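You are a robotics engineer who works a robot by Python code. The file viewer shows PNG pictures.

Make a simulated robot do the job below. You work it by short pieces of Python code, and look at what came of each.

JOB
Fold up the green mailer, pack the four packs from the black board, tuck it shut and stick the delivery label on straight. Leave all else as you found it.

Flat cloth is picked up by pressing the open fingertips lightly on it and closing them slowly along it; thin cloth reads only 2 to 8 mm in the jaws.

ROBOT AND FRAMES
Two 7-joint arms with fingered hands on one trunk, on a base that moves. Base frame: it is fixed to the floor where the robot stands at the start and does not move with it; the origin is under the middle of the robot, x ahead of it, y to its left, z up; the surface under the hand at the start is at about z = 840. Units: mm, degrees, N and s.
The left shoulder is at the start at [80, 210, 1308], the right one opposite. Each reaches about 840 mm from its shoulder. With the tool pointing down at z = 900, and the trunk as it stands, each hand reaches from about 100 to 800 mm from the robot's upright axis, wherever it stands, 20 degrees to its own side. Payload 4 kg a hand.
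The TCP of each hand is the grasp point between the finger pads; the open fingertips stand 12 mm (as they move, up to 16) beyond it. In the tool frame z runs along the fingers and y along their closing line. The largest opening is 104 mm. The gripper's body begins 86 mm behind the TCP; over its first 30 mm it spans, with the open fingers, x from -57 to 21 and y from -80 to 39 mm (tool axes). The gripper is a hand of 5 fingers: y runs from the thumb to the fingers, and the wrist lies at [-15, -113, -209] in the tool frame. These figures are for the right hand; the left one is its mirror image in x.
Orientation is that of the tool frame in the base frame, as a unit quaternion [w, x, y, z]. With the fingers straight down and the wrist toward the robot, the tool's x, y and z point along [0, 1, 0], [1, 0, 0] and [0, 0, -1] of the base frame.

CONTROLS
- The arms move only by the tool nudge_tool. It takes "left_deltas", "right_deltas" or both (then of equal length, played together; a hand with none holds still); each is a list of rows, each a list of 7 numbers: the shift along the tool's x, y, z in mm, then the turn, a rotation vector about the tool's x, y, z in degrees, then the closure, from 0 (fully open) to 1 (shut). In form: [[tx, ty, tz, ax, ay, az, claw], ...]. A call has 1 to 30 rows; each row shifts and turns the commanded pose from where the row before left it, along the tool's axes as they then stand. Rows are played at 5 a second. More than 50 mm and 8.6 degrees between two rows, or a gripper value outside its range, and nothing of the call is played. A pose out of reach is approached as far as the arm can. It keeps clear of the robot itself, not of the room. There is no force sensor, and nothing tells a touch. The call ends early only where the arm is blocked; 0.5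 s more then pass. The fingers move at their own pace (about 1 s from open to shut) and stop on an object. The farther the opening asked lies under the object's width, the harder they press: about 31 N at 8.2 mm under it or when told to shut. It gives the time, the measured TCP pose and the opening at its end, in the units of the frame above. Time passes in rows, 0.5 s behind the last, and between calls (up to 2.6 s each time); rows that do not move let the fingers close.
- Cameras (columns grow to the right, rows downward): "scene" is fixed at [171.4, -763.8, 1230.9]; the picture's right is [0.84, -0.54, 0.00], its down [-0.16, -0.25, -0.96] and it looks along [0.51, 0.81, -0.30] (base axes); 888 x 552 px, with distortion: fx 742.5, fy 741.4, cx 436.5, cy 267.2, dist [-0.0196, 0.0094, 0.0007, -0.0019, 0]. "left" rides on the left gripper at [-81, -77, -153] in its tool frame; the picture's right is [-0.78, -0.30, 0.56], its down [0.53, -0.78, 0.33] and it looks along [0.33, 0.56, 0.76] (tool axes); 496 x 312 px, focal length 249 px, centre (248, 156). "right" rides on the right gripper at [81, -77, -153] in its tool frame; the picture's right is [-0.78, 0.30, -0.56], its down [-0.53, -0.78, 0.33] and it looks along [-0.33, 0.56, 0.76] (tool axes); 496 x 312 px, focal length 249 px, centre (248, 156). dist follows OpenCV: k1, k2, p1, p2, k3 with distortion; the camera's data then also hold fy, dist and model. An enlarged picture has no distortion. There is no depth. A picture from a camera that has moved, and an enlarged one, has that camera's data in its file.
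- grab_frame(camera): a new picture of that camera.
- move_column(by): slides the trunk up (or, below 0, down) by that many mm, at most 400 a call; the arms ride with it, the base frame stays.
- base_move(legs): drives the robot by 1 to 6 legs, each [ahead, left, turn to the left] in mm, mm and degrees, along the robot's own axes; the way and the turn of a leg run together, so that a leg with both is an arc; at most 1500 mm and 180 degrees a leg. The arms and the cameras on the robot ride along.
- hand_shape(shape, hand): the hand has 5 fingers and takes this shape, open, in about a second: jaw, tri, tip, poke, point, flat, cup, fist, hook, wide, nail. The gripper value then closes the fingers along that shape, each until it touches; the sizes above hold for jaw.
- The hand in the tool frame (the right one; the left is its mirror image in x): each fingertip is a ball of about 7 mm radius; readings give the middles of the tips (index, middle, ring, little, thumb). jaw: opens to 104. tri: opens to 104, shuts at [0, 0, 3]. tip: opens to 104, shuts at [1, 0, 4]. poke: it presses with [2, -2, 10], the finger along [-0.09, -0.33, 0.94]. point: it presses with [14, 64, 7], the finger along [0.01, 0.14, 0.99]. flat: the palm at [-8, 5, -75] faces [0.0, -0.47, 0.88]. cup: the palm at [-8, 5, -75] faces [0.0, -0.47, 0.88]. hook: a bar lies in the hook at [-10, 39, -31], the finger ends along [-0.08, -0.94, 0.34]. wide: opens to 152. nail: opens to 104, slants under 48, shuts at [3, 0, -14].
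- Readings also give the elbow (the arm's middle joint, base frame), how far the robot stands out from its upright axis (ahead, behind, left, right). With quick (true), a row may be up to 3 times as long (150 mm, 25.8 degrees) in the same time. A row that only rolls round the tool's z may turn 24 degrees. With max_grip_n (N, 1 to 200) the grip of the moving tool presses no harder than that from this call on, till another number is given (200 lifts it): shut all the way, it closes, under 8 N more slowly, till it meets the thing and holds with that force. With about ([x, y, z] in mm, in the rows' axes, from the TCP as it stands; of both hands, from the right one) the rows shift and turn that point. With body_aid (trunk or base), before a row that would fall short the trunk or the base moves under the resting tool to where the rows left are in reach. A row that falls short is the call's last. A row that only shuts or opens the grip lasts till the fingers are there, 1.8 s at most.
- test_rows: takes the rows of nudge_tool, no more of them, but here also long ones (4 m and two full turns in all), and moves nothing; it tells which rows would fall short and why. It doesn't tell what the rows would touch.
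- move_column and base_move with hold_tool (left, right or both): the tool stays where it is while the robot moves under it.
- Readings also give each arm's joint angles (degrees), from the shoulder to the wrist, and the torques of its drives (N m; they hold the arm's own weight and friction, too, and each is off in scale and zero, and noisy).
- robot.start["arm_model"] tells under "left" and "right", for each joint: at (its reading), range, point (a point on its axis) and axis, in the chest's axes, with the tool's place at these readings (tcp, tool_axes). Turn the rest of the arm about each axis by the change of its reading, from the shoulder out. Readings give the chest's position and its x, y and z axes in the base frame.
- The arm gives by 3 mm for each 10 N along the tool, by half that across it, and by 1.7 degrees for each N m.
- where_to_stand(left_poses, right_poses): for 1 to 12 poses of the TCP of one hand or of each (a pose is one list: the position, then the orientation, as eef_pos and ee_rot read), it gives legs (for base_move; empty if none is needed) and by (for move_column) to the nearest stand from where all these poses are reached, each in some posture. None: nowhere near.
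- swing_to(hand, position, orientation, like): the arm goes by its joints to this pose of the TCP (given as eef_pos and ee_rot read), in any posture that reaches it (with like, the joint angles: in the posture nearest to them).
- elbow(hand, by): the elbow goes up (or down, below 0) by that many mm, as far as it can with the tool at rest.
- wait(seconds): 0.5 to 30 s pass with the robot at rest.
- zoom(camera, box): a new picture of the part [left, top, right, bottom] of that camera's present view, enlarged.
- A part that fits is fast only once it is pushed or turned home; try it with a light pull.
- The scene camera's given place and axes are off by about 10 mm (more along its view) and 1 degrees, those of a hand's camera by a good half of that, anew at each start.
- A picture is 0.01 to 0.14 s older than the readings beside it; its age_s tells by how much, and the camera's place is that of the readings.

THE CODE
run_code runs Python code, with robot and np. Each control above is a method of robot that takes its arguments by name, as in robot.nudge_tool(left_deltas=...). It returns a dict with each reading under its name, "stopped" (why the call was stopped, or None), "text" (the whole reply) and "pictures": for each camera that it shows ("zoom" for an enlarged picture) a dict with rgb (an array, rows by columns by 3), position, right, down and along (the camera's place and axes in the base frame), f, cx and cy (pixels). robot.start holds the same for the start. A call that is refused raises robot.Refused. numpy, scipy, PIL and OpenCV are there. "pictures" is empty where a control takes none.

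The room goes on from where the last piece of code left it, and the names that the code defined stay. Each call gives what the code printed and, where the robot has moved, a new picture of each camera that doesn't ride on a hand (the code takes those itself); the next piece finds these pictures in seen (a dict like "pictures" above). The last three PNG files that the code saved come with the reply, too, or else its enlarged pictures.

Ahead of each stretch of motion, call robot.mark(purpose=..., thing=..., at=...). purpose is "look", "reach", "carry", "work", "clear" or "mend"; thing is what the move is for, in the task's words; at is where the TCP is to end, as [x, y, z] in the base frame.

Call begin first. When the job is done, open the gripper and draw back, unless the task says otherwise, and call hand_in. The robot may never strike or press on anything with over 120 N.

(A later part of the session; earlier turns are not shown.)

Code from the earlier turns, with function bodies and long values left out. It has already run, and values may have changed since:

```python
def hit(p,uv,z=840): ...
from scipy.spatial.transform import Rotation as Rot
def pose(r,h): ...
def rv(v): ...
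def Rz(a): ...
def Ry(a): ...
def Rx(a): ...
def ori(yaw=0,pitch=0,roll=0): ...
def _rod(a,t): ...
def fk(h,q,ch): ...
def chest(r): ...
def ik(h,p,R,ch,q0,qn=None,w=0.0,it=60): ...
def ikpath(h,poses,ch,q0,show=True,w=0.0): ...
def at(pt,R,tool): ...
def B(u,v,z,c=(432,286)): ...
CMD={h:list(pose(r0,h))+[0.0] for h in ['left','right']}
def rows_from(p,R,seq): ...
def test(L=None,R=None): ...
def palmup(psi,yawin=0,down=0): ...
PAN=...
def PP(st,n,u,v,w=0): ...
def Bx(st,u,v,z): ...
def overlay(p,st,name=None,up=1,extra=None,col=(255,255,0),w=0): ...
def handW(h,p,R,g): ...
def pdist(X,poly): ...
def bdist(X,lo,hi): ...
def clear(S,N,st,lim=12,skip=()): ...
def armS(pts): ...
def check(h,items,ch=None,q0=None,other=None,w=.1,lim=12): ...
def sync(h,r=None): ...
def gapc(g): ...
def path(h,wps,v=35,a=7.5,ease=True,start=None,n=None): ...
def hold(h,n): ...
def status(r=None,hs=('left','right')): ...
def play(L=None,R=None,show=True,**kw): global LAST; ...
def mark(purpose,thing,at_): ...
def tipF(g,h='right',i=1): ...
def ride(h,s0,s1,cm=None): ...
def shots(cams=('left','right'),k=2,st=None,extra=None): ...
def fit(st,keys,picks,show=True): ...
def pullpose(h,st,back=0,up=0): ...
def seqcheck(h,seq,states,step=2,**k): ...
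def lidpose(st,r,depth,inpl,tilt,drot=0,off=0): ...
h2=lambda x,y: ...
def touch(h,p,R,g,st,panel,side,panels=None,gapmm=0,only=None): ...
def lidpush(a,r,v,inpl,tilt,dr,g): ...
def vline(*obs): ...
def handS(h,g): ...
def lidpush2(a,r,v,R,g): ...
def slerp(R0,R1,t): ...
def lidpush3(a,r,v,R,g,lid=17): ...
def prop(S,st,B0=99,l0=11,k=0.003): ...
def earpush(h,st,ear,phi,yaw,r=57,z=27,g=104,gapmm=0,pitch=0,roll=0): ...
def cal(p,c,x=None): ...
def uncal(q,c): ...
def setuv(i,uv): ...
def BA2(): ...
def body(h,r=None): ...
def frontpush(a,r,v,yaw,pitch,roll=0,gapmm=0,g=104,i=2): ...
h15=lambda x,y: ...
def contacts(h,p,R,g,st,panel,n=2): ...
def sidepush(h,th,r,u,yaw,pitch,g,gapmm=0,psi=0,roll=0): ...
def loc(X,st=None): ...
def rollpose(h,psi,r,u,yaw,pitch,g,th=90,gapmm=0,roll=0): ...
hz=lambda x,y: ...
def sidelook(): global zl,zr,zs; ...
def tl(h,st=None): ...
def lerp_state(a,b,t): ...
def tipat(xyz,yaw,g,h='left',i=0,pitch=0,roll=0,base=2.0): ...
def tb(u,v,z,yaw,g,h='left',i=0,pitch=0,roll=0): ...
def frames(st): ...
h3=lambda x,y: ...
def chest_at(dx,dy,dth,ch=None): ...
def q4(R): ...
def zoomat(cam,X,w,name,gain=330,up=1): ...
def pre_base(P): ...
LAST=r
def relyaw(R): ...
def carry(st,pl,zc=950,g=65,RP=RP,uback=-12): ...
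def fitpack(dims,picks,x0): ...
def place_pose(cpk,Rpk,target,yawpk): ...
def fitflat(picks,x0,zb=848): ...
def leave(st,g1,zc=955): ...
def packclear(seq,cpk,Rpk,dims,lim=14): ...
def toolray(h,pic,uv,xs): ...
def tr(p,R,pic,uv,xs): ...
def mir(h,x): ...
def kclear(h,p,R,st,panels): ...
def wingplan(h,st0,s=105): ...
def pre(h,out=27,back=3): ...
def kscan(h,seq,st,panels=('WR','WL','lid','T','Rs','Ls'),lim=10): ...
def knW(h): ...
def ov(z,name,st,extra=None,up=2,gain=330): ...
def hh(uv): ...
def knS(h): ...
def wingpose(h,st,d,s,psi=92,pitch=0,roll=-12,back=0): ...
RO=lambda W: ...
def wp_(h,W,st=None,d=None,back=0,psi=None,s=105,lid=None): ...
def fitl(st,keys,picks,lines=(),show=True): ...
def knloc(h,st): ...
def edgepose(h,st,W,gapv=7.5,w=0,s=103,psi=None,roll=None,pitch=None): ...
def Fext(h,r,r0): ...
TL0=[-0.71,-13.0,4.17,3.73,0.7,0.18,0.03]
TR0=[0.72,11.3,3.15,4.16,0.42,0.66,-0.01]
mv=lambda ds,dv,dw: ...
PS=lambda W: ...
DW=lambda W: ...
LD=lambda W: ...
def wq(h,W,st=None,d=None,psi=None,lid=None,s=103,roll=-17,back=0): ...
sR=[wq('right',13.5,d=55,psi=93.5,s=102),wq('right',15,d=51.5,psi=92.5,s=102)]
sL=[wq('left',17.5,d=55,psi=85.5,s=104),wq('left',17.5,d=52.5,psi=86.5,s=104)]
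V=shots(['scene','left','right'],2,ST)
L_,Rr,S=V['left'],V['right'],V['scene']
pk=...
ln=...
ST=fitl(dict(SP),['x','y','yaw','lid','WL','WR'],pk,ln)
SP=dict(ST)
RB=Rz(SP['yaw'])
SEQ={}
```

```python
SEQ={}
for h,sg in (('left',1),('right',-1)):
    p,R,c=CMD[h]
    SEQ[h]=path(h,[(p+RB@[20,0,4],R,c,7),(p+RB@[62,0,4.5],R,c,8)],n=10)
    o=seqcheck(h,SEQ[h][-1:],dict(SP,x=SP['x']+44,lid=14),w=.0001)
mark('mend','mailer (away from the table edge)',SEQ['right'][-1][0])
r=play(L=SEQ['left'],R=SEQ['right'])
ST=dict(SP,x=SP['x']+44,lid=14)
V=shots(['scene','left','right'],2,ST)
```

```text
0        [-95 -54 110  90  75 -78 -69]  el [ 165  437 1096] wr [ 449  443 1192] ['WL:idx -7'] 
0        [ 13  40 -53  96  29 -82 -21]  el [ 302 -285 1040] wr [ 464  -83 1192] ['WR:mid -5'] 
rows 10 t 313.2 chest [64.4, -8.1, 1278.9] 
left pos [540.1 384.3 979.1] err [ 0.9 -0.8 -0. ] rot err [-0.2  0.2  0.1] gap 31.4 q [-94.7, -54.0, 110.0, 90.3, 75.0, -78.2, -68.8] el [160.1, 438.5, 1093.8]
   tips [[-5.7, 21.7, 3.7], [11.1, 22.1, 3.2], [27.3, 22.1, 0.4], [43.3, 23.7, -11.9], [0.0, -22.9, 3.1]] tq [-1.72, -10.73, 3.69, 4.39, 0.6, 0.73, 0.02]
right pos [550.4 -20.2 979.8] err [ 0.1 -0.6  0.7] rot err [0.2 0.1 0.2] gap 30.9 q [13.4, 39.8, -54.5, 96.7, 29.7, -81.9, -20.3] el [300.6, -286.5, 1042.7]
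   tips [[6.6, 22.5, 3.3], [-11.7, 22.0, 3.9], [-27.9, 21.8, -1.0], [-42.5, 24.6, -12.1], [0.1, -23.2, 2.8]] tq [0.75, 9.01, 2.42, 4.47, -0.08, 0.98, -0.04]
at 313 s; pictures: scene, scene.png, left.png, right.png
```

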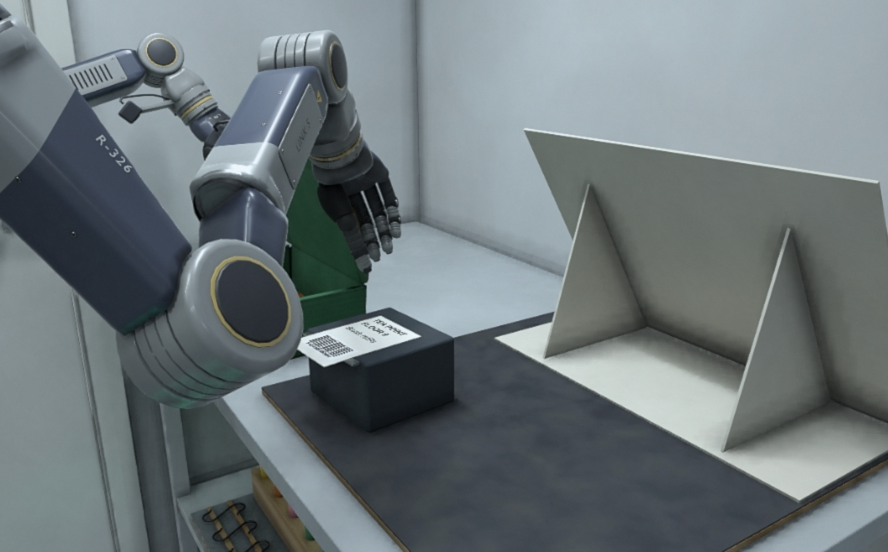

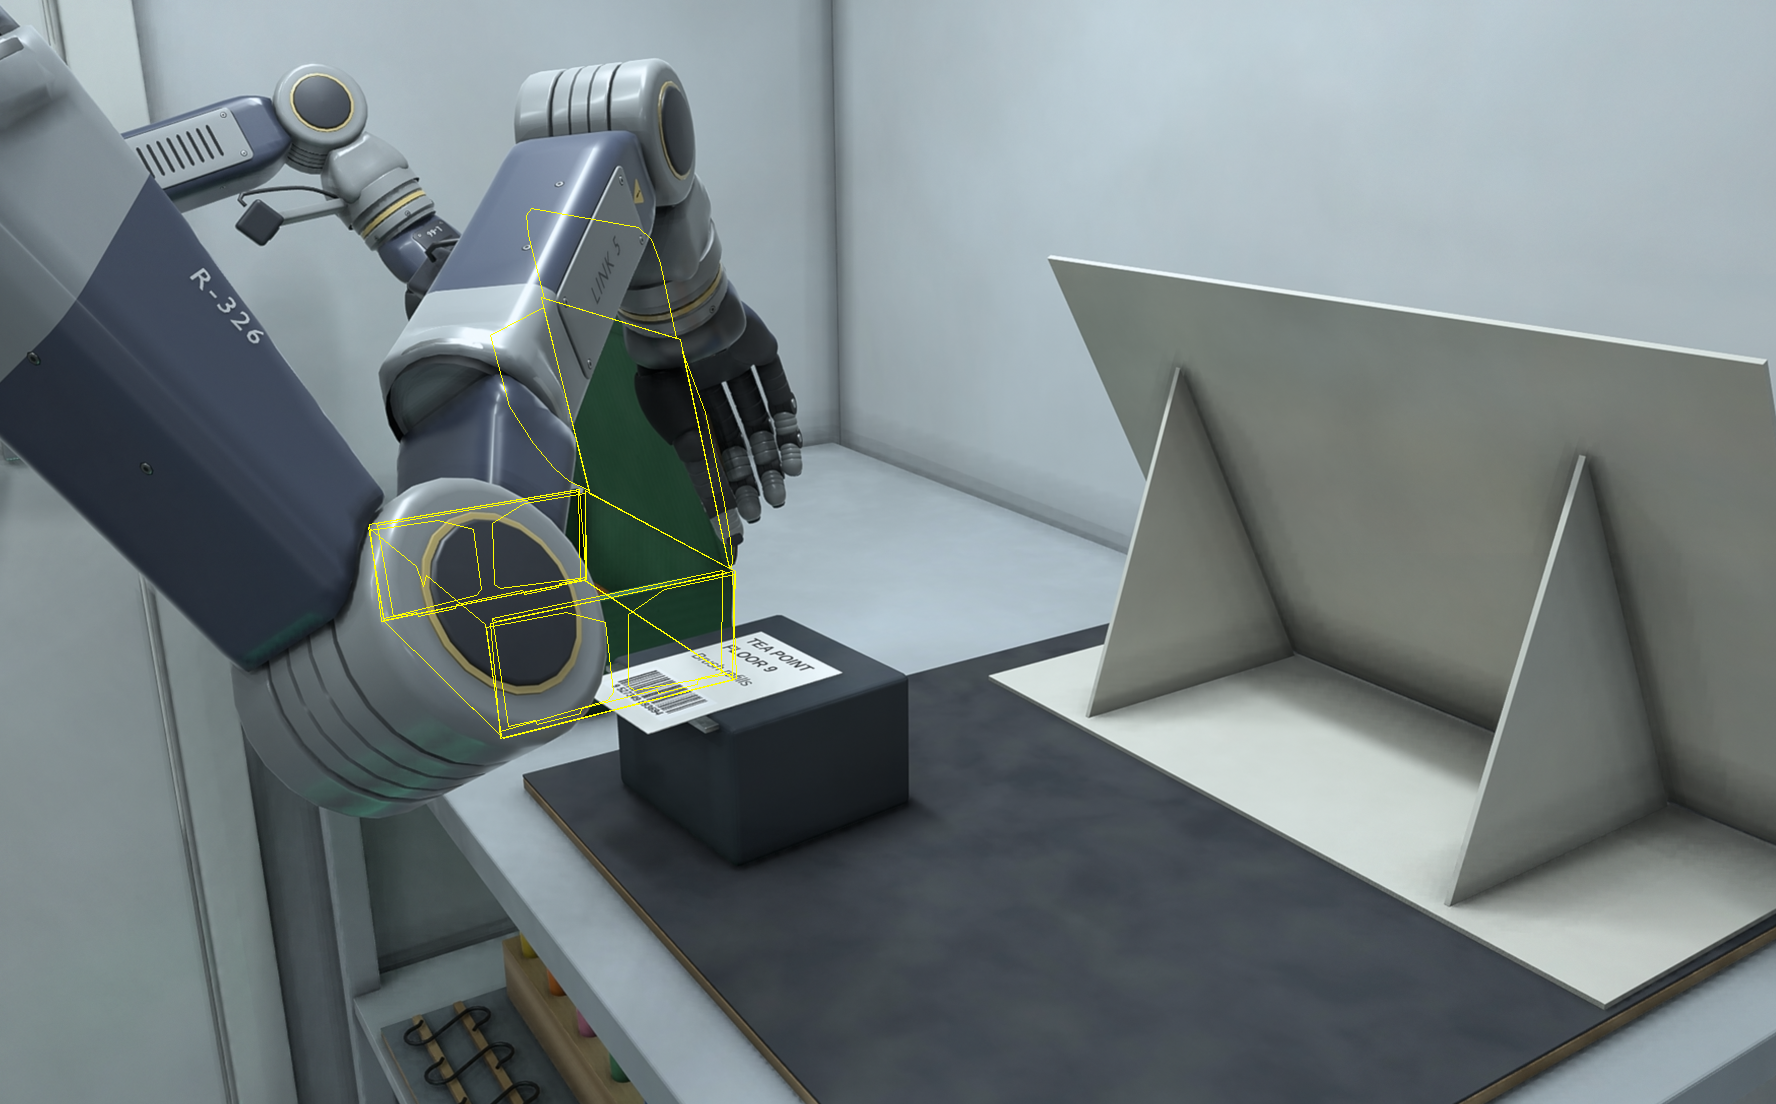

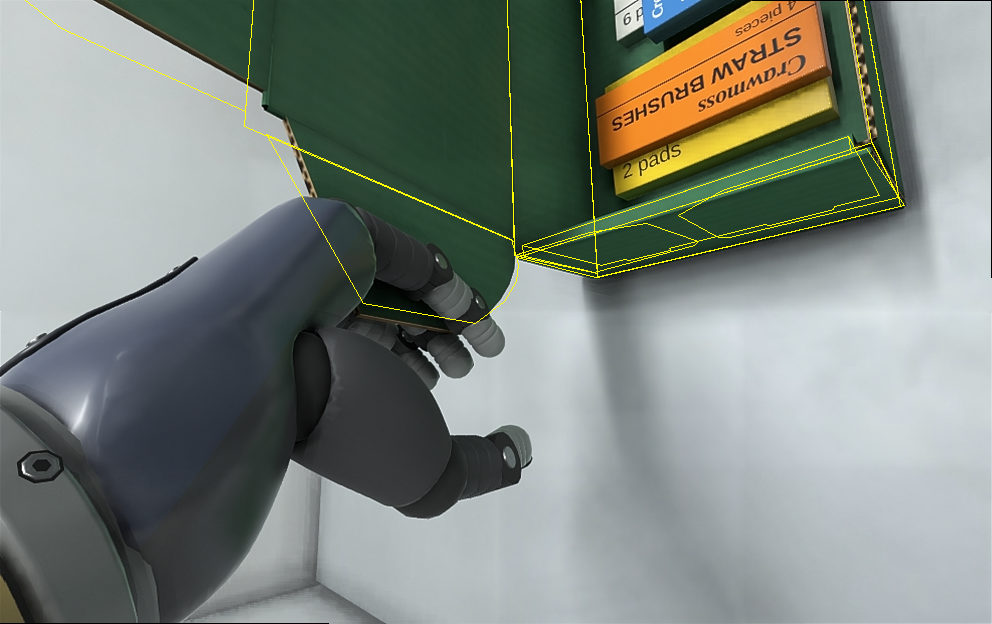

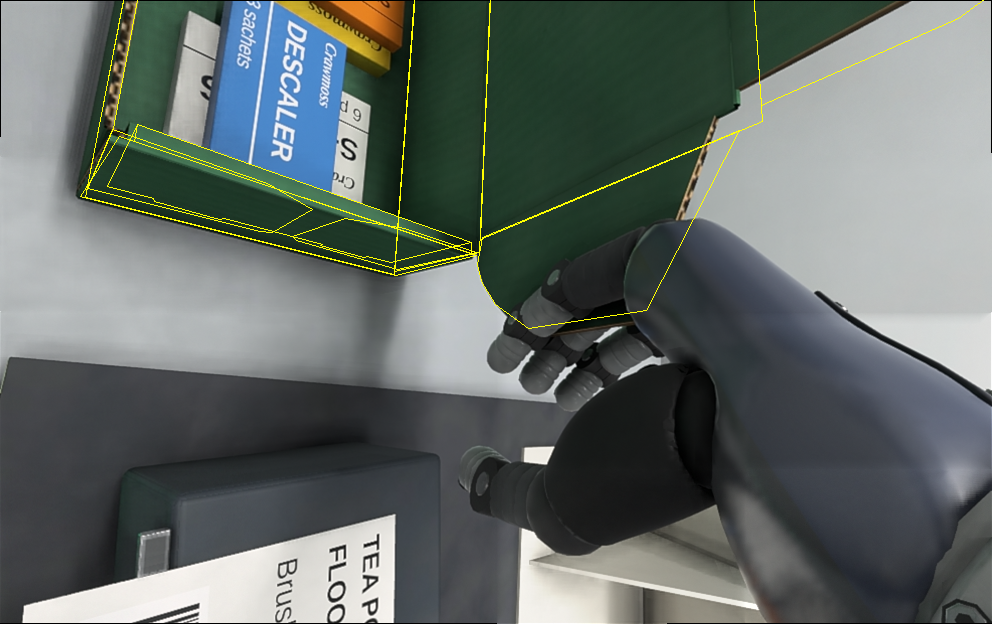

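```python
L_,Rr,S=V['left'],V['right'],V['scene']
pk=[('WL',(299.5,112,1.5),L_,(288,118)),('WR',(299.5,-112,1.5),Rr,(713,115)),
    ('Lo',(80.5,197,-1.5),L_,(518,259)),('Ro',(80.5,-197,-1.5),Rr,(477,256)),('Lo',(80.5,123,-1.5),L_,(592,277)),('Ro',(80.5,-123,-1.5),Rr,(399,275)),('Ro',(-80.5,-123,-1.5),Rr,(78,195)),('Lo',(-80.5,123,-1.5),L_,(905,205))]
ln=[('WL',(299.5,112,1.5),(277.5,176,1.5),L_,(317,196)),('WR',(299.5,-112,1.5),(277.5,-176,1.5),Rr,(676,219)),('WL',(220,176,0),(277.5,176,0),L_,(410,324)),('WR',(220,-176,0),(277.5,-176,0),Rr,(595,329))]
SP=fitl(dict(ST),['x','y','yaw','lid','WL','WR'],pk,ln);RB=Rz(SP['yaw'])
print(knloc('left',SP),knloc('right',SP))
_hs_old=handS
def fingers(g):
    I=lambda a,b,c:np.interp(g,[0,30,70,95,104],[a-8,a,b,c,c+2])
    return {'idx':[(9,27,-76),(8.5,I(38,46,48),-35),(7,I(31.7,46,53),-11.6),tipF(g,i=0)],'mid':[(-9,30,-80),(-9.5,I(51,61,64),-37),(-10.5,I(41,57,65),-10),tipF(g,i=1)],
            'ring':[(-27,26,-82),(-27.5,I(44,53,56),-38),(-27.5,I(35,50,58),-13),tipF(g,i=2)],'lit':[(-45,20,-84),(-44,I(33,40,46),-47),(-43,I(28,40,50),-24),(-42.5,min(10+50*g/104,57),-12-7*max(0,(g-65)/39))]}
def handS(h,g):
    S,N=_hs_old('right',g);keep=[i for i,n in enumerate(N) if n[:3] not in('idx','mid','rin','lit')];S=list(S[keep]);N=[N[i] for i in keep]
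    for n,P_ in fingers(g).items():
        for j,(ra,rb,k) in enumerate([(9.5,7.6,12),(7.6,7.4,8),(7.4,7.2,6)]):
            for s in np.linspace(0,1,k): S.append(np.r_[np.array(P_[j])*(1-s)+np.array(P_[j+1])*s,ra+(rb-ra)*s]);N.append(n+('_tip' if j==2 and s==1 else ''))
    S.append(np.array([10,5,-100,14.]));N.append('palm')
    S=np.array(S)
    if h=='left':S[:,0]*=-1
    return S,N
GS=100
def sidepose(h,st,W,pre=0,lag=0,s=108,yaw=18,pitch=40):
    sg=1 if h=='right' else -1;n='WR' if h=='right' else 'WL';s2=dict(st,WR=W,WL=W);Rl_=frames(s2)['lid'][0];lat=Rl_@[0,-sg,0]
    R=Rz(st['yaw'])@ori(sg*yaw,pitch,0)
    p=PP(s2,n,152+s,-sg*176,0)+lat*40-Rl_[:,2]*lag-R@mir(h,fingers(GS)['idx'][1])
    for k in range(40):
        S_,N_=handW(h,p,R,GS);T=frames(s2)[n];X=(S_[:,:3]-T[1])@T[0];d=pdist(X,PAN[n][3])-S_[:,3];i=d.argmin()
        if d[i]<0.02: break
        p=p-lat*d[i]
    return p-lat*pre,R,gapc(GS),s2,(N_[i],(X[i]-[152,0,0]).round(0).tolist())
for h in ('right','left'):
    it=[]
    for W,lid in [(15,18),(30,18),(45,18),(60,18),(70,18),(80,18),(92,18)]:
        p,R,c,s2,ct=sidepose(h,dict(SP,lid=lid),W);it.append((str(W),p,R,GS,s2))
        if h=='right':print(W,ct,loc(p).round(0))
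    p,R,c,s2,ct=sidepose(h,dict(SP,lid=18),92);tipw=p+R@mir(h,fingers(GS)['idx'][3]);T=frames(s2)['lid'];tl_=T[0].T@(tipw-T[1])
    for lid in (35,50):
        s3=dict(s2,lid=lid);T=frames(s3)['lid'];it.append((f'lid{lid}',T[0]@tl_+T[1]-R@mir(h,fingers(GS)['idx'][3]),R,GS,s3))
    o=check(h,it,w=.0001,lim=12)
```

```text
{'x': 507.04, 'y': 182.98, 'yaw': 1.26, 'lid': 18.66, 'WL': 11.93, 'WR': 9.2} res [1.2 0.6 0.4 1.5 3.  2.9 2.1 2.3] [0.6 0.3 0.4 0.3]
{'idx': [100.4, 159.5, 8.1], 'mid': [99.3, 151.5, -12.8]} {'idx': [100.9, -162.4, 9.0], 'mid': [99.9, -155.0, -12.3]}
15 ('idx', [103.0, -182.0, -6.0]) [  30. -195.  115.]
30 ('idx', [103.0, -181.0, -7.0]) [  15. -189.  111.]
45 ('idx', [103.0, -179.0, -9.0]) [   2. -179.  108.]
60 ('idx', [105.0, -179.0, -9.0]) [  -8. -166.  106.]
70 ('idx', [105.0, -177.0, -9.0]) [ -12. -156.  105.]
80 ('idx_tip', [77.0, -154.0, -9.0]) [ -15. -148.  104.]
92 ('idx_tip', [77.0, -152.0, -9.0]) [ -16. -139.  104.]
15       [ 31 -13 -55 104 -10 -20  -1]  el [  57 -191  990] wr [ 337  -99 1044] ['WR:idx 0', 'disp:th 9'] 
30       [ 29 -17 -53 105 -11 -18  -2]  el [  39 -183  996] wr [ 322  -93 1040] ['WR:idx 0'] 
45       [ 30 -21 -54 106 -14 -16  -2]  el [  25 -174 1002] wr [ 309  -83 1037] ['WR:idx 0'] 
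60       [ 32 -24 -56 105 -18 -14  -2]  el [  13 -161 1010] wr [ 299  -71 1035] ['WR:idx 0'] 
70       [ 34 -26 -59 104 -21 -13  -2]  el [   8 -151 1014] wr [ 294  -61 1033] ['WR:idx 0'] 
80       [ 36 -28 -61 104 -22 -12  -2]  el [   5 -142 1019] wr [ 291  -52 1033] ['WR:idx_tip 0'] 
92       [ 39 -29 -63 103 -24 -12  -2]  el [   3 -133 1022] wr [ 290  -44 1033] ['WR:idx_tip 0'] 
lid35    [ 35 -32 -57 101 -25  -6  -2]  el [ -13 -134 1031] wr [ 274  -44 1013] ['WR:idx_tip 0'] 
lid50    [ 33 -33 -54  98 -25  -1  -2]  el [ -19 -134 1034] wr [265 -44 992] ['WR:idx_tip 0'] 
15       [-66 -15 114  91  85 -64 -75]  el [109 256 987] wr [ 325  457 1044] ['WL:idx 0'] 
30       [-60 -11 112  93  83 -68 -76]  el [113 231 983] wr [ 310  451 1040] ['WL:idx 0'] 
45       [-53  -4 111  96  78 -74 -78]  el [127 200 979] wr [ 298  440 1037] ['WL:idx 0'] 
60       [-48   4 113  98  72 -82 -81]  el [156 162 980] wr [ 288  427 1035] ['WL:idx 0'] 
70       [-47  10 117 100  68 -86 -83]  el [176 140 985] wr [ 284  417 1034] ['WL:idx 0'] 
80       [-47  14 119 101  65 -89 -85]  el [190 125 990] wr [ 281  409 1033] ['WL:idx_tip 0'] 
92       [-47  17 121 103  63 -91 -87]  el [200 113 995] wr [ 280  400 1033] ['WL:idx_tip 0'] 
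lid35    [-47  19 127 101  62 -95 -92]  el [209 104 999] wr [ 264  400 1013] ['WL:idx_tip 0'] 
lid50    [-46  20 130  97  61 -96 -97]  el [ 214  102 1001] wr [255 399 992] ['WL:idx_tip 0']
at 313 s; pictures: none, as the robot has not moved
```

```python
def plan_side(h,st,yaw,pitch,s=108):
    it=[]
    for W,lid in [(12,19),(30,18),(45,18),(60,18),(70,18),(80,18),(92,18)]:
        p,R,c,s2,ct=sidepose(h,dict(st,lid=lid),W,s=s,yaw=yaw,pitch=pitch);it.append((str(W),p,R,GS,s2))
        if h=='right':print(W,ct,loc(p).round(0),end=' | ')
    print()
    tipw=p+R@mir(h,fingers(GS)['idx'][3]);T=frames(s2)['lid'];tl_=T[0].T@(tipw-T[1])
    for lid in (35,50):
        s3=dict(s2,lid=lid);T=frames(s3)['lid'];it.append((f'lid{lid}',T[0]@tl_+T[1]-R@mir(h,fingers(GS)['idx'][3]),R,GS,s3))
    return it
for h in ('right','left'):
    it=plan_side(h,SP,20,27,112)
    sg=1 if h=='left' else -1
    it=[('out',CMD[h][0]+RB@[-8,sg*42,0],CMD[h][1],30,SP),('pre',it[0][1]+RB@[0,sg*20,0],it[0][2],GS,SP)]+it
    o=check(h,it,w=.0001,lim=14)
print(chest(LAST),[LAST[k] for k in LAST if 'stands' in k or 'out' in k][:4])
print(fk('left',LAST['left_joint angles'],chest(LAST))[2].round(0),fk('right',LAST['right_joint angles'],chest(LAST))[2].round(0))
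```

```text
12 ('idx', [103.0, -182.0, -5.0]) [  19. -201.  124.] | 30 ('idx', [103.0, -181.0, -7.0]) [   3. -194.  120.] | 45 ('idx', [103.0, -179.0, -9.0]) [ -10. -184.  117.] | 60 ('idx', [106.0, -178.0, -9.0]) [ -20. -171.  115.] | 70 ('idx', [103.0, -175.0, -9.0]) [ -25. -161.  113.] | 80 ('idx_tip', [76.0, -162.0, -9.0]) [ -27. -153.  113.] | 92 ('idx_tip', [76.0, -160.0, -9.0]) [ -28. -143.  113.] | 
out      [ 21  36 -54 101  31 -84 -26]  el [ 278 -304 1030] wr [ 457 -125 1192] [] 
pre      [ 28  -4 -53 112  -3 -46  -1]  el [  95 -219  981] wr [ 354 -123 1100] ['disp:th_tip 4'] 
12       [ 25  -1 -56 111  -8 -46   8]  el [ 108 -229  979] wr [ 353 -103 1100] ['WR:idx 0', 'disp:th_tip 7'] 
30       [ 24  -6 -55 112 -11 -45   7]  el [  87 -218  982] wr [ 337  -96 1097] ['WR:idx 0', 'disp:th_tip 9'] 
45       [ 23  -9 -55 113 -15 -44   8]  el [  73 -212  984] wr [ 324  -87 1093] ['WR:idx 0'] 
60       [ 22 -10 -57 112 -20 -44  12]  el [  68 -212  985] wr [ 313  -74 1091] ['WR:idx 0'] 
70       [ 21 -10 -60 112 -23 -44  16]  el [  70 -214  985] wr [ 309  -64 1090] ['WR:idx 0'] 
80       [ 21  -9 -61 111 -26 -45  20]  el [  75 -217  984] wr [ 306  -55 1089] ['WR:idx_tip 0'] 
92       [ 20  -6 -64 110 -29 -47  25]  el [  87 -223  982] wr [ 305  -45 1089] ['WR:idx_tip 0'] 
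lid35    [ 18 -14 -59 109 -32 -39  22]  el [  49 -209  990] wr [ 289  -46 1067] ['WR:idx_tip 0'] 
lid50    [ 17 -18 -55 106 -34 -34  22]  el [  30 -204  997] wr [ 281  -46 1045] ['Ro:idx_tip 10', 'Rs:idx_tip 8', 'Ri:idx_tip 10', 'WR:idx_tip 0'] 

out      [-93 -56 112  85  78 -80 -76]  el [ 156  442 1104] wr [ 441  485 1192] [] 
pre      [-73 -28 115  93  79 -66 -59]  el [ 100  324 1011] wr [ 340  482 1101] [] 
12       [-71 -26 112  96  76 -65 -57]  el [  99  310 1005] wr [ 341  462 1101] ['WL:idx 0'] 
30       [-65 -22 110  99  75 -68 -59]  el [ 94 289 998] wr [ 325  455 1097] ['WL:idx 0'] 
45       [-59 -18 106 102  73 -71 -61]  el [ 93 265 992] wr [ 312  444 1093] ['WL:idx 0'] 
60       [-51 -13 103 105  69 -75 -62]  el [100 236 985] wr [ 302  431 1091] ['WL:idx 0'] 
70       [-45  -8  99 106  66 -79 -64]  el [113 211 981] wr [ 298  421 1090] ['WL:idx 0'] 
80       [-36   2  97 108  59 -86 -68]  el [148 174 979] wr [ 295  412 1089] ['WL:idx_tip 0'] 
92       [-40  10 105 109  53 -92 -73]  el [181 144 984] wr [ 295  402 1089] ['WL:idx_tip 0'] 
lid35    [-43  15 115 108  51 -96 -81]  el [200 122 992] wr [ 279  402 1067] ['WL:idx_tip 0'] 
lid50    [-44  18 121 105  49 -97 -87]  el [209 112 997] wr [ 272  402 1045] ['Lo:idx_tip 10', 'Ls:idx_tip 8', 'Li:idx_tip 10', 'WL:idx_tip 0'] 
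(array([  64.4,   -8.1, 1278.9]), array([[ 0.9989,  0.0474,  0.0019],
       [-0.0474,  0.9989,  0.001 ],
       [-0.0018, -0.0011,  1.    ]])) [[30.0, -120.0], [210.0, -170.0], [547.0, 270.0, 521.0, 335.0]]
[[ 151.  198. 1349.]
 [ 151.  198. 1279.]
 [ 161.  270. 1226.]
 [ 164.  436. 1097.]
 [ 253.  427. 1135.]
 [ 449.  443. 1193.]
 [ 482.  419. 1136.]] [[ 131. -222. 1349.]
 [ 132. -222. 1279.]
 [ 187. -238. 1210.]
 [ 303. -289. 1041.]
 [ 345. -222. 1100.]
 [ 463.  -84. 1193.]
 [ 495.  -58. 1137.]]
at 313 s; pictures: none, as the robot has not moved
```

```python
print('disp top',[hit(Rr,uv,923).round(0) for uv in [(122,470),(438,455)]],'label',[hit(Rr,uv,924.5).round(1) for uv in [(23,605),(395,515)]])
print([ (k,LAST[k]) for k in LAST if k not in('pictures','text') and not k.startswith(('left','right'))])
GS=84
ch0=chest(LAST)
for dx in (-85,):
  ch=(ch0[0]+ch0[1]@[dx,0,0],ch0[1])
  for h in ('right','left'):
    sg=1 if h=='left' else -1
    po=CMD[h][0]+RB@[-8,sg*42,0]
    q=ikpath(h,[('o',po,CMD[h][1])],ch0,LAST[h+'_joint angles'],show=False,w=.0001)[-1][0]
    for f in np.linspace(0,1,9)[1:]: q=ik(h,po,CMD[h][1],(ch0[0]+ch0[1]@[dx*f,0,0],ch0[1]),q)[0]
    it=plan_side(h,SP,20,31,112)
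    it=[('out',po,CMD[h][1],30,SP),('pre',it[0][1]+RB@[0,sg*14,0],it[0][2],GS,SP)]+it
    o=check(h,it,ch=ch,q0=q,w=.0001,lim=14)
```

```text
disp top [array([446., -44., 923.]), array([567., -43., 923.])] label [array([430.1, -76.4, 924.5]), array([544. , -66.6, 924.5])]
[('stopped', None), ('clock', 313.2), ('trunk travel left (down, up)', [-654.0, 186.0]), ('robot x, y, heading', [58.8, -8.1, -2.6]), ('stands out', [547.0, 270.0, 521.0, 335.0]), ('chest position', [64.4, -8.1, 1278.9]), ('chest axes', [[0.9989, -0.0474, -0.0018], [0.0474, 0.9989, -0.0011], [0.0019, 0.001, 1.0]])]
12 ('idx', [103.0, -183.0, -5.0]) [  24. -199.  123.] | 30 ('idx', [103.0, -181.0, -7.0]) [   8. -192.  119.] | 45 ('idx', [103.0, -179.0, -8.0]) [  -5. -182.  116.] | 60 ('idx', [103.0, -177.0, -9.0]) [ -15. -169.  114.] | 70 ('idx', [103.0, -175.0, -9.0]) [ -19. -159.  113.] | 80 ('idx_tip', [76.0, -165.0, -9.0]) [ -22. -150.  112.] | 92 ('idx_tip', [76.0, -163.0, -9.0]) [ -23. -140.  112.] | 
out      [ 14  47 -49  81  38 -76 -32]  el [ 243 -294 1065] wr [ 457 -125 1192] [] 
pre      [ 13  14 -41  96   2 -38   8]  el [  98 -247  984] wr [ 350 -118 1086] ['WR:idx 11', 'disp:th_tip 4'] 
12       [ 10  15 -40  95  -2 -38  12]  el [ 104 -245  985] wr [ 350 -104 1086] ['WR:idx 0', 'disp:th_tip 10'] 
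30       [  9  12 -40  97  -5 -38  13]  el [  88 -240  982] wr [ 333  -98 1082] ['WR:idx 0', 'disp:th_tip 14'] 
45       [  8  10 -40  98  -9 -38  16]  el [  78 -237  981] wr [ 320  -88 1079] ['WR:idx 0'] 
60       [  5   9 -40  98 -13 -39  20]  el [  74 -235  980] wr [ 310  -75 1076] ['WR:idx 0'] 
70       [  3   9 -41  98 -16 -39  23]  el [  76 -234  980] wr [ 305  -65 1075] ['WR:idx 0'] 
80       [  1   9 -41  97 -18 -40  26]  el [  78 -233  981] wr [ 302  -56 1074] ['WR:idx_tip 0'] 
92       [ -1  10 -41  96 -21 -41  29]  el [  85 -232  981] wr [ 301  -45 1074] ['WR:idx_tip 0'] 
lid35    [ -1   6 -40  96 -25 -37  31]  el [  61 -232  979] wr [ 286  -46 1051] ['WR:idx_tip 0'] 
lid50    [ -1   3 -40  93 -29 -32  33]  el [  48 -231  979] wr [ 279  -46 1029] ['Ro:idx_tip 8', 'Rs:idx_tip 6', 'Ri:idx_tip 7', 'WR:idx_tip 0'] 

out      [-105  -64  108   71   84  -70  -76] e10 el [ 130  461 1142] wr [ 426  483 1189] [] 
pre      [-89 -39 111  81  89 -47 -59]  el [  54  385 1041] wr [ 337  477 1086] ['WL:idx 13'] 
12       [-89 -38 109  83  87 -46 -57]  el [  52  381 1038] wr [ 337  463 1086] ['WL:idx 0'] 
30       [-84 -35 107  86  85 -47 -57]  el [  38  368 1030] wr [ 321  456 1082] ['WL:idx 0'] 
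45       [-80 -32 105  90  83 -48 -57]  el [  28  354 1023] wr [ 309  445 1079] ['WL:idx 0'] 
60       [-76 -30 102  93  80 -49 -56]  el [  19  339 1016] wr [ 299  432 1076] ['WL:idx 0'] 
70       [-74 -28 100  95  78 -49 -55]  el [  16  330 1012] wr [ 295  422 1075] ['WL:idx 0'] 
80       [-72 -26  98  96  76 -49 -55]  el [  13  322 1009] wr [ 292  413 1074] ['WL:idx_tip 0'] 
92       [-71 -25  96  98  74 -49 -53]  el [  12  314 1005] wr [ 292  402 1074] ['WL:idx_tip 0'] 
lid35    [-62 -21  91  97  75 -51 -60]  el [  3 288 998] wr [ 277  402 1052] ['WL:idx_tip 0'] 
lid50    [-56 -18  87  94  76 -51 -67]  el [  1 271 994] wr [ 269  402 1029] ['Lo:idx_tip 8', 'Ls:idx_tip 6', 'Li:idx_tip 7', 'WL:idx_tip 0']
at 313 s; pictures: none, as the robot has not moved
```

```python
print('disp top',[hit(Rr,uv,923).round(0) for uv in [(147,499),(438,455)]])
YW,PI_,SC=20,31,112
SF=dict(SP,lid=20.5,WL=15,WR=12)
SEQ={}
for h,sg in (('left',1),('right',-1)):
    p,R,c=CMD[h];n='WL' if h=='left' else 'WR';Rw_=frames(SP)[n][0]
    pp,Rp,cp,_,_=sidepose(h,SF,SF[n],s=SC,yaw=YW,pitch=PI_);pp=pp+RB@[0,sg*20,8]
    po=p+Rw_@[0,sg*30,2]
    Rm=Rot.from_rotvec(Rot.from_matrix(Rp@R.T).as_rotvec()*.5).as_matrix()@R
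    SEQ[h]=path(h,[(po,R,c,10),((po+pp)/2+RB@[0,sg*10,2],Rm,gapc(48),20),(pp,Rp,cp,20)],a=7,n=15)
    print(h,loc(p).round(0),loc(po).round(0),loc(pp).round(0))
    o=seqcheck(h,SEQ[h],[SP]*4+[SF]*11,step=1,w=.0001,lim=12)
print(robot.test_rows(left_deltas=rows_from(*CMD['left'][:2],SEQ['left']),right_deltas=rows_from(*CMD['right'][:2],SEQ['right']))['text'][:200])
```

```text
disp top [array([453., -53., 923.]), array([567., -43., 923.])]
left [ 37. 201. 138.] [ 29. 230. 136.] [ 18. 219. 129.]
0        [-95 -54 110  90  75 -78 -70]  el [ 163  437 1098] wr [ 449  447 1192] ['WL:mid -3'] 
1        [-94 -55 110  89  76 -78 -71]  el [ 161  438 1099] wr [ 447  455 1192] ['WL:mid -2'] 
2        [-93 -55 110  88  77 -79 -72]  el [ 158  439 1100] wr [ 444  464 1191] ['WL:mid -2'] 
3        [-93 -55 111  87  77 -79 -74]  el [ 156  440 1101] wr [ 442  470 1191] ['WL:mid 2'] 
4        [-92 -55 111  87  78 -79 -74]  el [ 155  440 1101] wr [ 440  473 1190] ['WL:idx 7'] 
5        [-91 -54 111  87  78 -78 -73]  el [ 148  436 1095] wr [ 432  479 1185] ['WL:idx 9'] 
6        [-89 -51 112  87  80 -76 -72]  el [ 139  427 1085] wr [ 419  488 1177] ['WL:idx 11'] 
7        [-86 -48 113  87  81 -74 -71]  el [ 129  415 1073] wr [ 403  496 1165] [] 
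8        [-84 -45 114  88  82 -73 -69]  el [ 120  402 1061] wr [ 389  501 1153] [] 
9        [-81 -42 115  88  83 -71 -68]  el [ 114  390 1051] wr [ 377  503 1142] [] 
10       [-79 -39 115  89  84 -69 -67]  el [ 107  376 1041] wr [ 365  502 1131] [] 
11       [-76 -36 114  90  84 -68 -66]  el [ 102  359 1030] wr [ 354  498 1119] [] 
12       [-74 -32 114  91  84 -66 -64]  el [  98  340 1020] wr [ 343  492 1106] [] 
13       [-71 -29 113  92  84 -65 -63]  el [  95  324 1012] wr [ 335  485 1096] [] 
14       [-70 -27 113  93  84 -64 -63]  el [  94  317 1009] wr [ 331  482 1092] [] 
right [  39. -203.  138.] [  32. -233.  136.] [  21. -219.  130.]
0        [ 14  39 -54  97  29 -82 -21]  el [ 301 -288 1040] wr [ 463  -86 1192] ['WR:mid -3'] 
1        [ 15  38 -54  98  29 -82 -22]  el [ 295 -291 1037] wr [ 462  -94 1192] ['WR:mid -2'] 
2        [ 16  37 -53  99  29 -83 -24]  el [ 289 -293 1033] wr [ 460 -104 1191] ['WR:mid -1'] 
3        [ 17  36 -53 100  29 -83 -25]  el [ 284 -294 1030] wr [ 459 -110 1191] ['WR:mid 3'] 
4        [ 18  35 -52 100  29 -84 -26]  el [ 280 -294 1028] wr [ 457 -113 1190] ['WR:idx 8'] 
5        [ 19  33 -52 102  27 -82 -25]  el [ 267 -292 1020] wr [ 449 -119 1185] ['WR:idx 10'] 
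6        [ 20  28 -51 105  24 -78 -23]  el [ 245 -287 1008] wr [ 436 -128 1177] [] 
7        [ 22  22 -50 107  20 -73 -21]  el [ 217 -279  996] wr [ 421 -137 1165] [] 
8        [ 24  16 -49 110  17 -68 -19]  el [ 189 -267  988] wr [ 406 -142 1153] [] 
9        [ 24  11 -48 111  14 -64 -18]  el [ 166 -256  982] wr [ 394 -145 1142] [] 
10       [ 24   7 -47 112  11 -59 -16]  el [ 144 -245  980] wr [ 383 -144 1131] [] 
11       [ 24   2 -47 113   8 -53 -13]  el [ 122 -234  979] wr [ 371 -140 1119] [] 
12       [ 23  -2 -46 113   4 -47  -9]  el [ 102 -224  980] wr [ 360 -134 1107] [] 
13       [ 23  -5 -46 112   0 -42  -5]  el [  89 -218  982] wr [ 351 -127 1097] [] 
14       [ 22  -6 -46 112  -2 -40  -3]  el [  83 -215  982] wr [ 348 -124 1092] ['disp:th_tip 11'] 
every row is in reach
left fingertips at the last pose, as now bent (base frame): [[539.0, 389.0, 978.0], [544.0, 405.0, 979.0], [547.0, 421.0, 982.0], [548.0, 438.0, 993.0], [504.0, 407.0, 956.0]]
ri
at 313 s; pictures: scene
```

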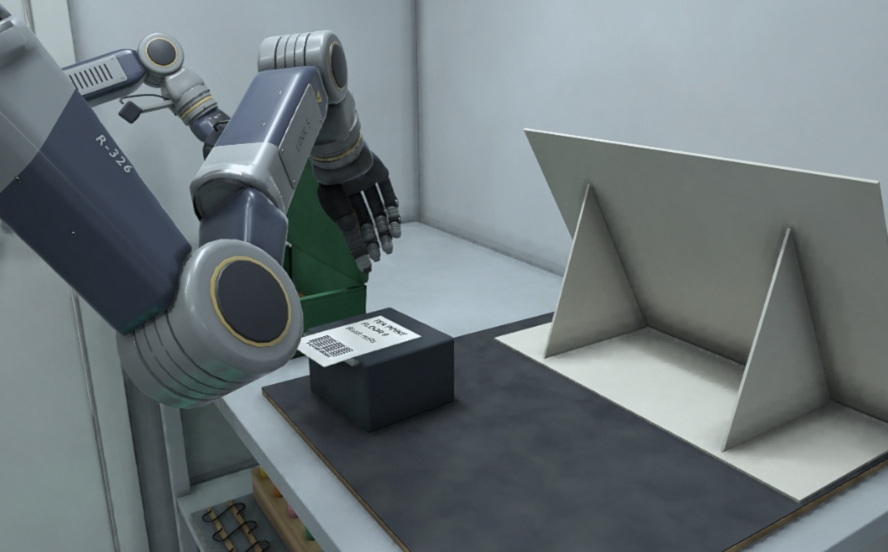

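```python
mark('mend','mailer lid wings',SEQ['right'][-1][0])
r=play(L=SEQ['left'],R=SEQ['right'])
if not r['stopped']:
    mark('reach','mailer lid wings',CMD['right'][0])
    r=robot.base_move(legs=[[-85,0,0]],hold_tool='both');LAST=r;print(r['text'][:300]);status(r)
    sync('left');sync('right')
V=shots(['scene','left','right'],2,SF)
```

```text
rows 15 t 316.7 chest [62.2, -8.2, 1279.1] 
left pos [521.4 401.3 969.8] err [ 0.9 -0.7 -0.9] rot err [-0.1  0.   0. ] gap 83.0 q [-71.9, -25.0, 116.8, 92.8, 81.4, -66.8, -63.4] el [104.2, 306.8, 1003.8]
   tips [[-6.5, 50.1, 3.7], [11.0, 49.1, 3.3], [26.4, 50.1, -0.8], [42.1, 45.8, -13.5], [0.6, -50.4, 2.5]] tq [-0.83, -7.77, 2.13, 6.7, 1.05, 0.47, 0.05]
right pos [532.9 -35.4 972.2] err [-0.4  0.4  0.5] rot err [ 0. -0. -0.] gap 84.3 q [30.5, -7.7, -52.9, 112.3, -1.1, -39.6, -5.5] el [76.7, -206.7, 987.1]
   tips [[5.9, 48.7, 3.9], [-11.8, 49.5, 4.3], [-28.5, 49.8, 1.1], [-42.7, 49.6, -15.4], [-0.1, -50.2, 3.3]] tq [0.63, 1.26, -0.56, 6.82, 0.12, 1.15, -0.09]
clock: 319.1
left_eef_pos: [521.4, 401.8, 970.5]
left_ee_rot: [0.217, 0.784, 0.561, 0.153]
left_finger_gap: 82.6
left_shape: jaw
left_fingertips: [[-5.7, 49.5, 3.0], [11.0, 49.1, 3.3], [26.4, 50.1, -0.8], [42.1, 45.8, -13.5], [0.6, -50.4, 2.5]]
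left_joint angles: [-91.6, -34.7, 119.9, 81.6, 83.6, -5
left pos [521.4 401.8 970.5] err [ 0.9 -0.2 -0.2] rot err [-0.1  0.3 -0.1] gap 82.6 q [-91.6, -34.7, 119.9, 81.6, 83.6, -53.4, -58.9] el [59.7, 366.2, 1027.4]
   tips [[-5.7, 49.5, 3.0], [11.0, 49.1, 3.3], [26.4, 50.1, -0.8], [42.1, 45.8, -13.5], [0.6, -50.4, 2.5]] tq [-0.45, -9.55, 3.01, 6.62, 0.78, 0.55, 0.06]
right pos [534.8 -35.8 971.7] err [1.5 0.  0. ] rot err [-0.   0.  -0.1] gap 84.3 q [26.0, 16.6, -55.5, 97.6, 1.7, -39.5, 12.9] el [105.6, -272.1, 987.4]
   tips [[5.9, 48.7, 3.9], [-11.8, 49.5, 4.3], [-28.5, 49.8, 1.1], [-42.7, 49.6, -15.4], [-0.1, -50.2, 3.3]] tq [0.81, 5.86, 1.23, 6.65, -0.27, 1.11, -0.06]
at 319 s; pictures: scene, scene.png, left.png, right.png
```

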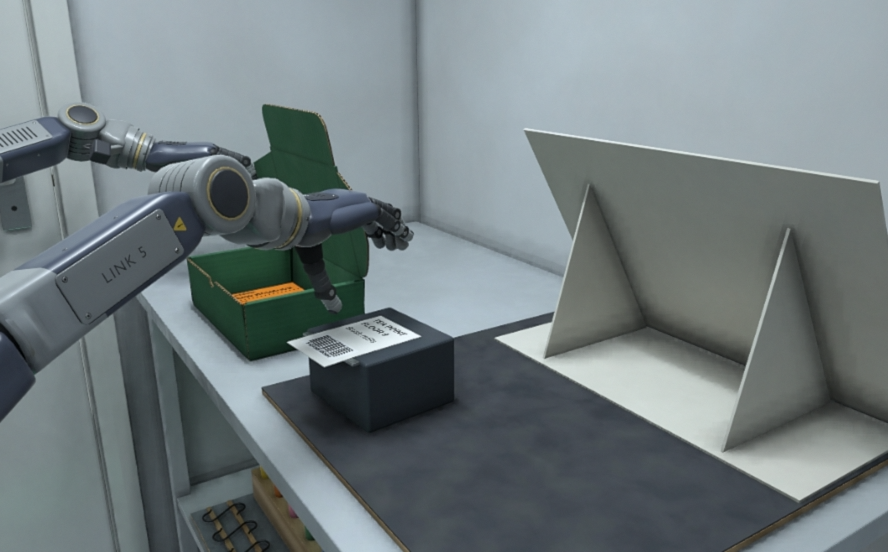

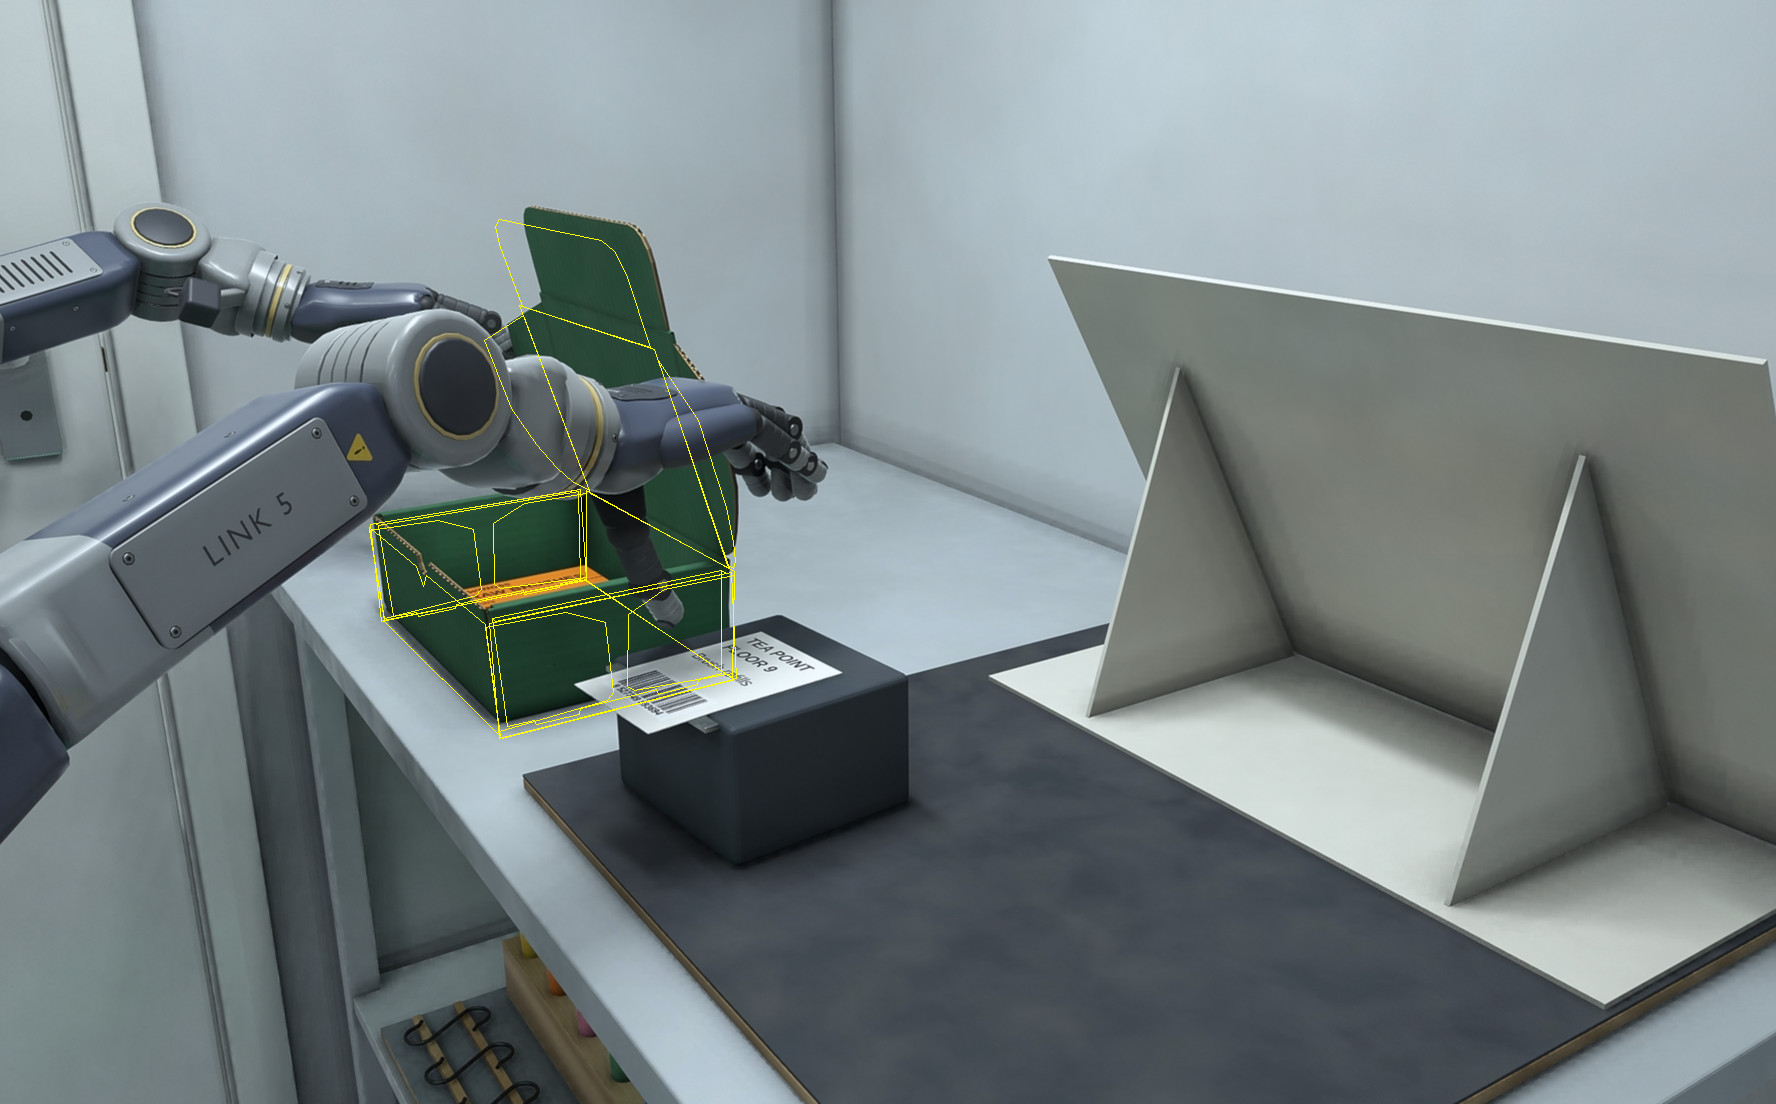

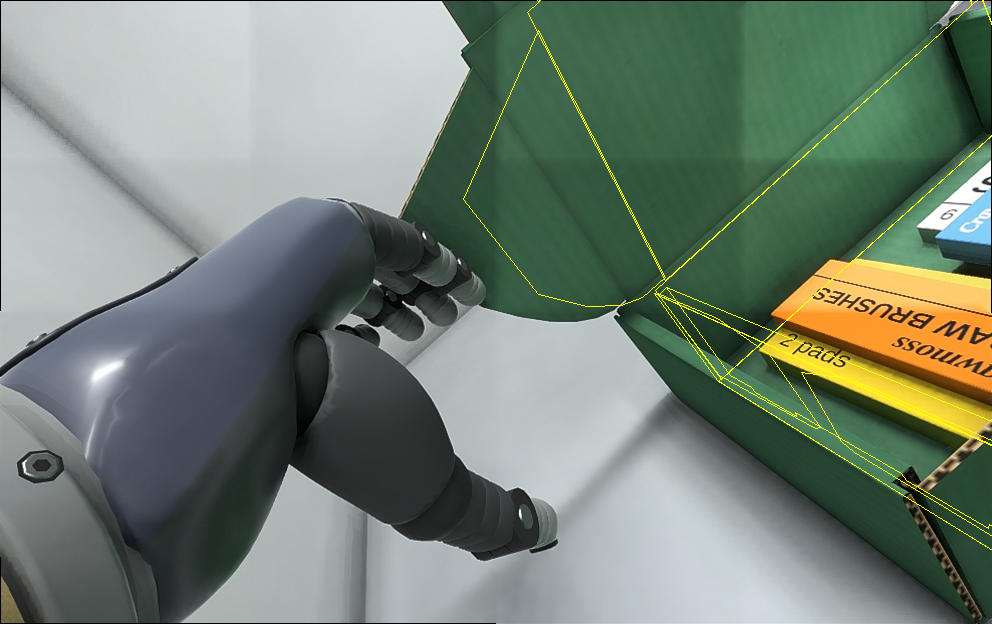

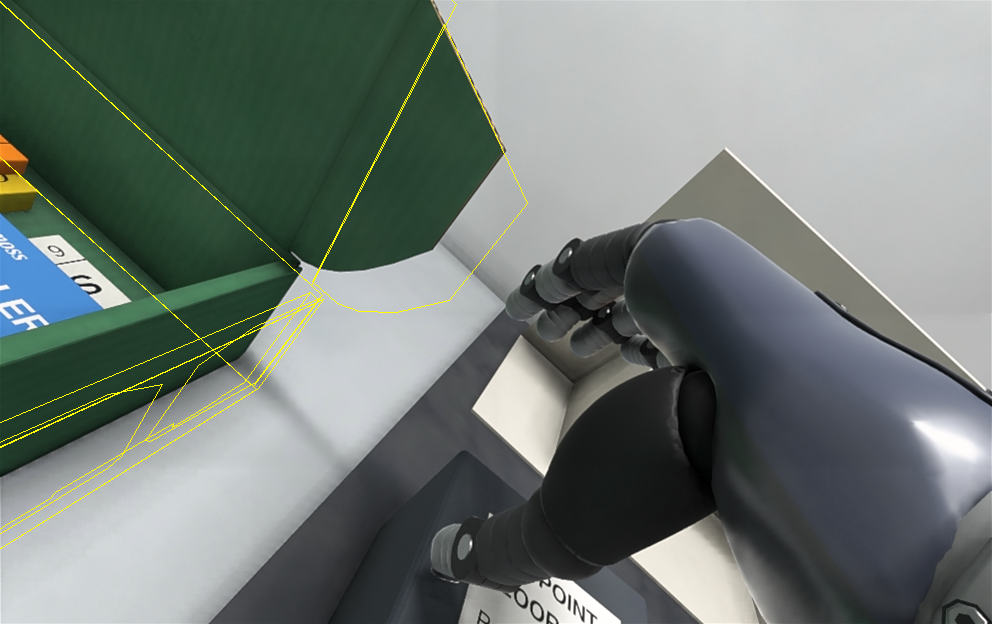

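```python
L_,Rr,S=V['left'],V['right'],V['scene']
pk=[('WL',(299.5,112,1.5),L_,(471,68)),('WR',(277.5,-176,1.5),Rr,(503,152)),('WR',(220,-176,1.5),Rr,(434,249)),
    ('Lo',(80.5,197,-1.5),L_,(614,317)),('Ro',(80.5,-197,-1.5),Rr,(299,268)),('Lo',(80.5,123,-1.5),L_,(674,394)),('Ro',(80.5,-123,-1.5),Rr,(241,357)),('Ro',(-80.5,-123,-1.5),S,(503,722)),('lid',(307,-112.5,0),S,(671,332)),('WL',(277.5,176,1.5),S,(507,327))]
ln=[('WL',(299.5,112,1.5),(277.5,176,1.5),L_,(402,217)),('WR',(299.5,-112,1.5),(277.5,-176,1.5),Rr,(431,0)),('WL',(220,176,1.5),(190,160,1.5),L_,(490,309))]
ST=fitl(dict(SF,y=200),['x','y','yaw','lid','WL','WR'],pk,ln)
for h,n in (('left','WL'),('right','WR')):
    p,R=pose(LAST,h);print(h,contacts(h,p,R,84,ST,n,3))
overlay(L_,ST,'a.png');overlay(Rr,ST,'b.png')
zs=zoomat('scene',PP(ST,'WL',255,170),120,'c.png')
print(LAST['robot x, y, heading'])
```

```text
{'x': 517.1, 'y': 206.81, 'yaw': 0.31, 'lid': 14.9, 'WL': 11.52, 'WR': 5.92} res [3.7 1.4 1.4 1.8 2.8 3.  1.1 2.  1.9 0.8] [ 1.4 -0.7 -1.4]
left [('idx_tip', [236.0, 178.0, 11.0], np.float64(2.3)), ('idx', [239.0, 179.0, 11.0], np.float64(3.1)), ('idx', [242.0, 179.0, 12.0], np.float64(3.9))]
right [('idx_tip', [236.0, -222.0, 2.0], np.float64(39.1)), ('idx', [238.0, -223.0, 3.0], np.float64(39.5)), ('idx', [241.0, -223.0, 4.0], np.float64(39.9))]
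[-25.5, -5.7, -2.8]
at 319 s; pictures: a.png, b.png, c.png
```

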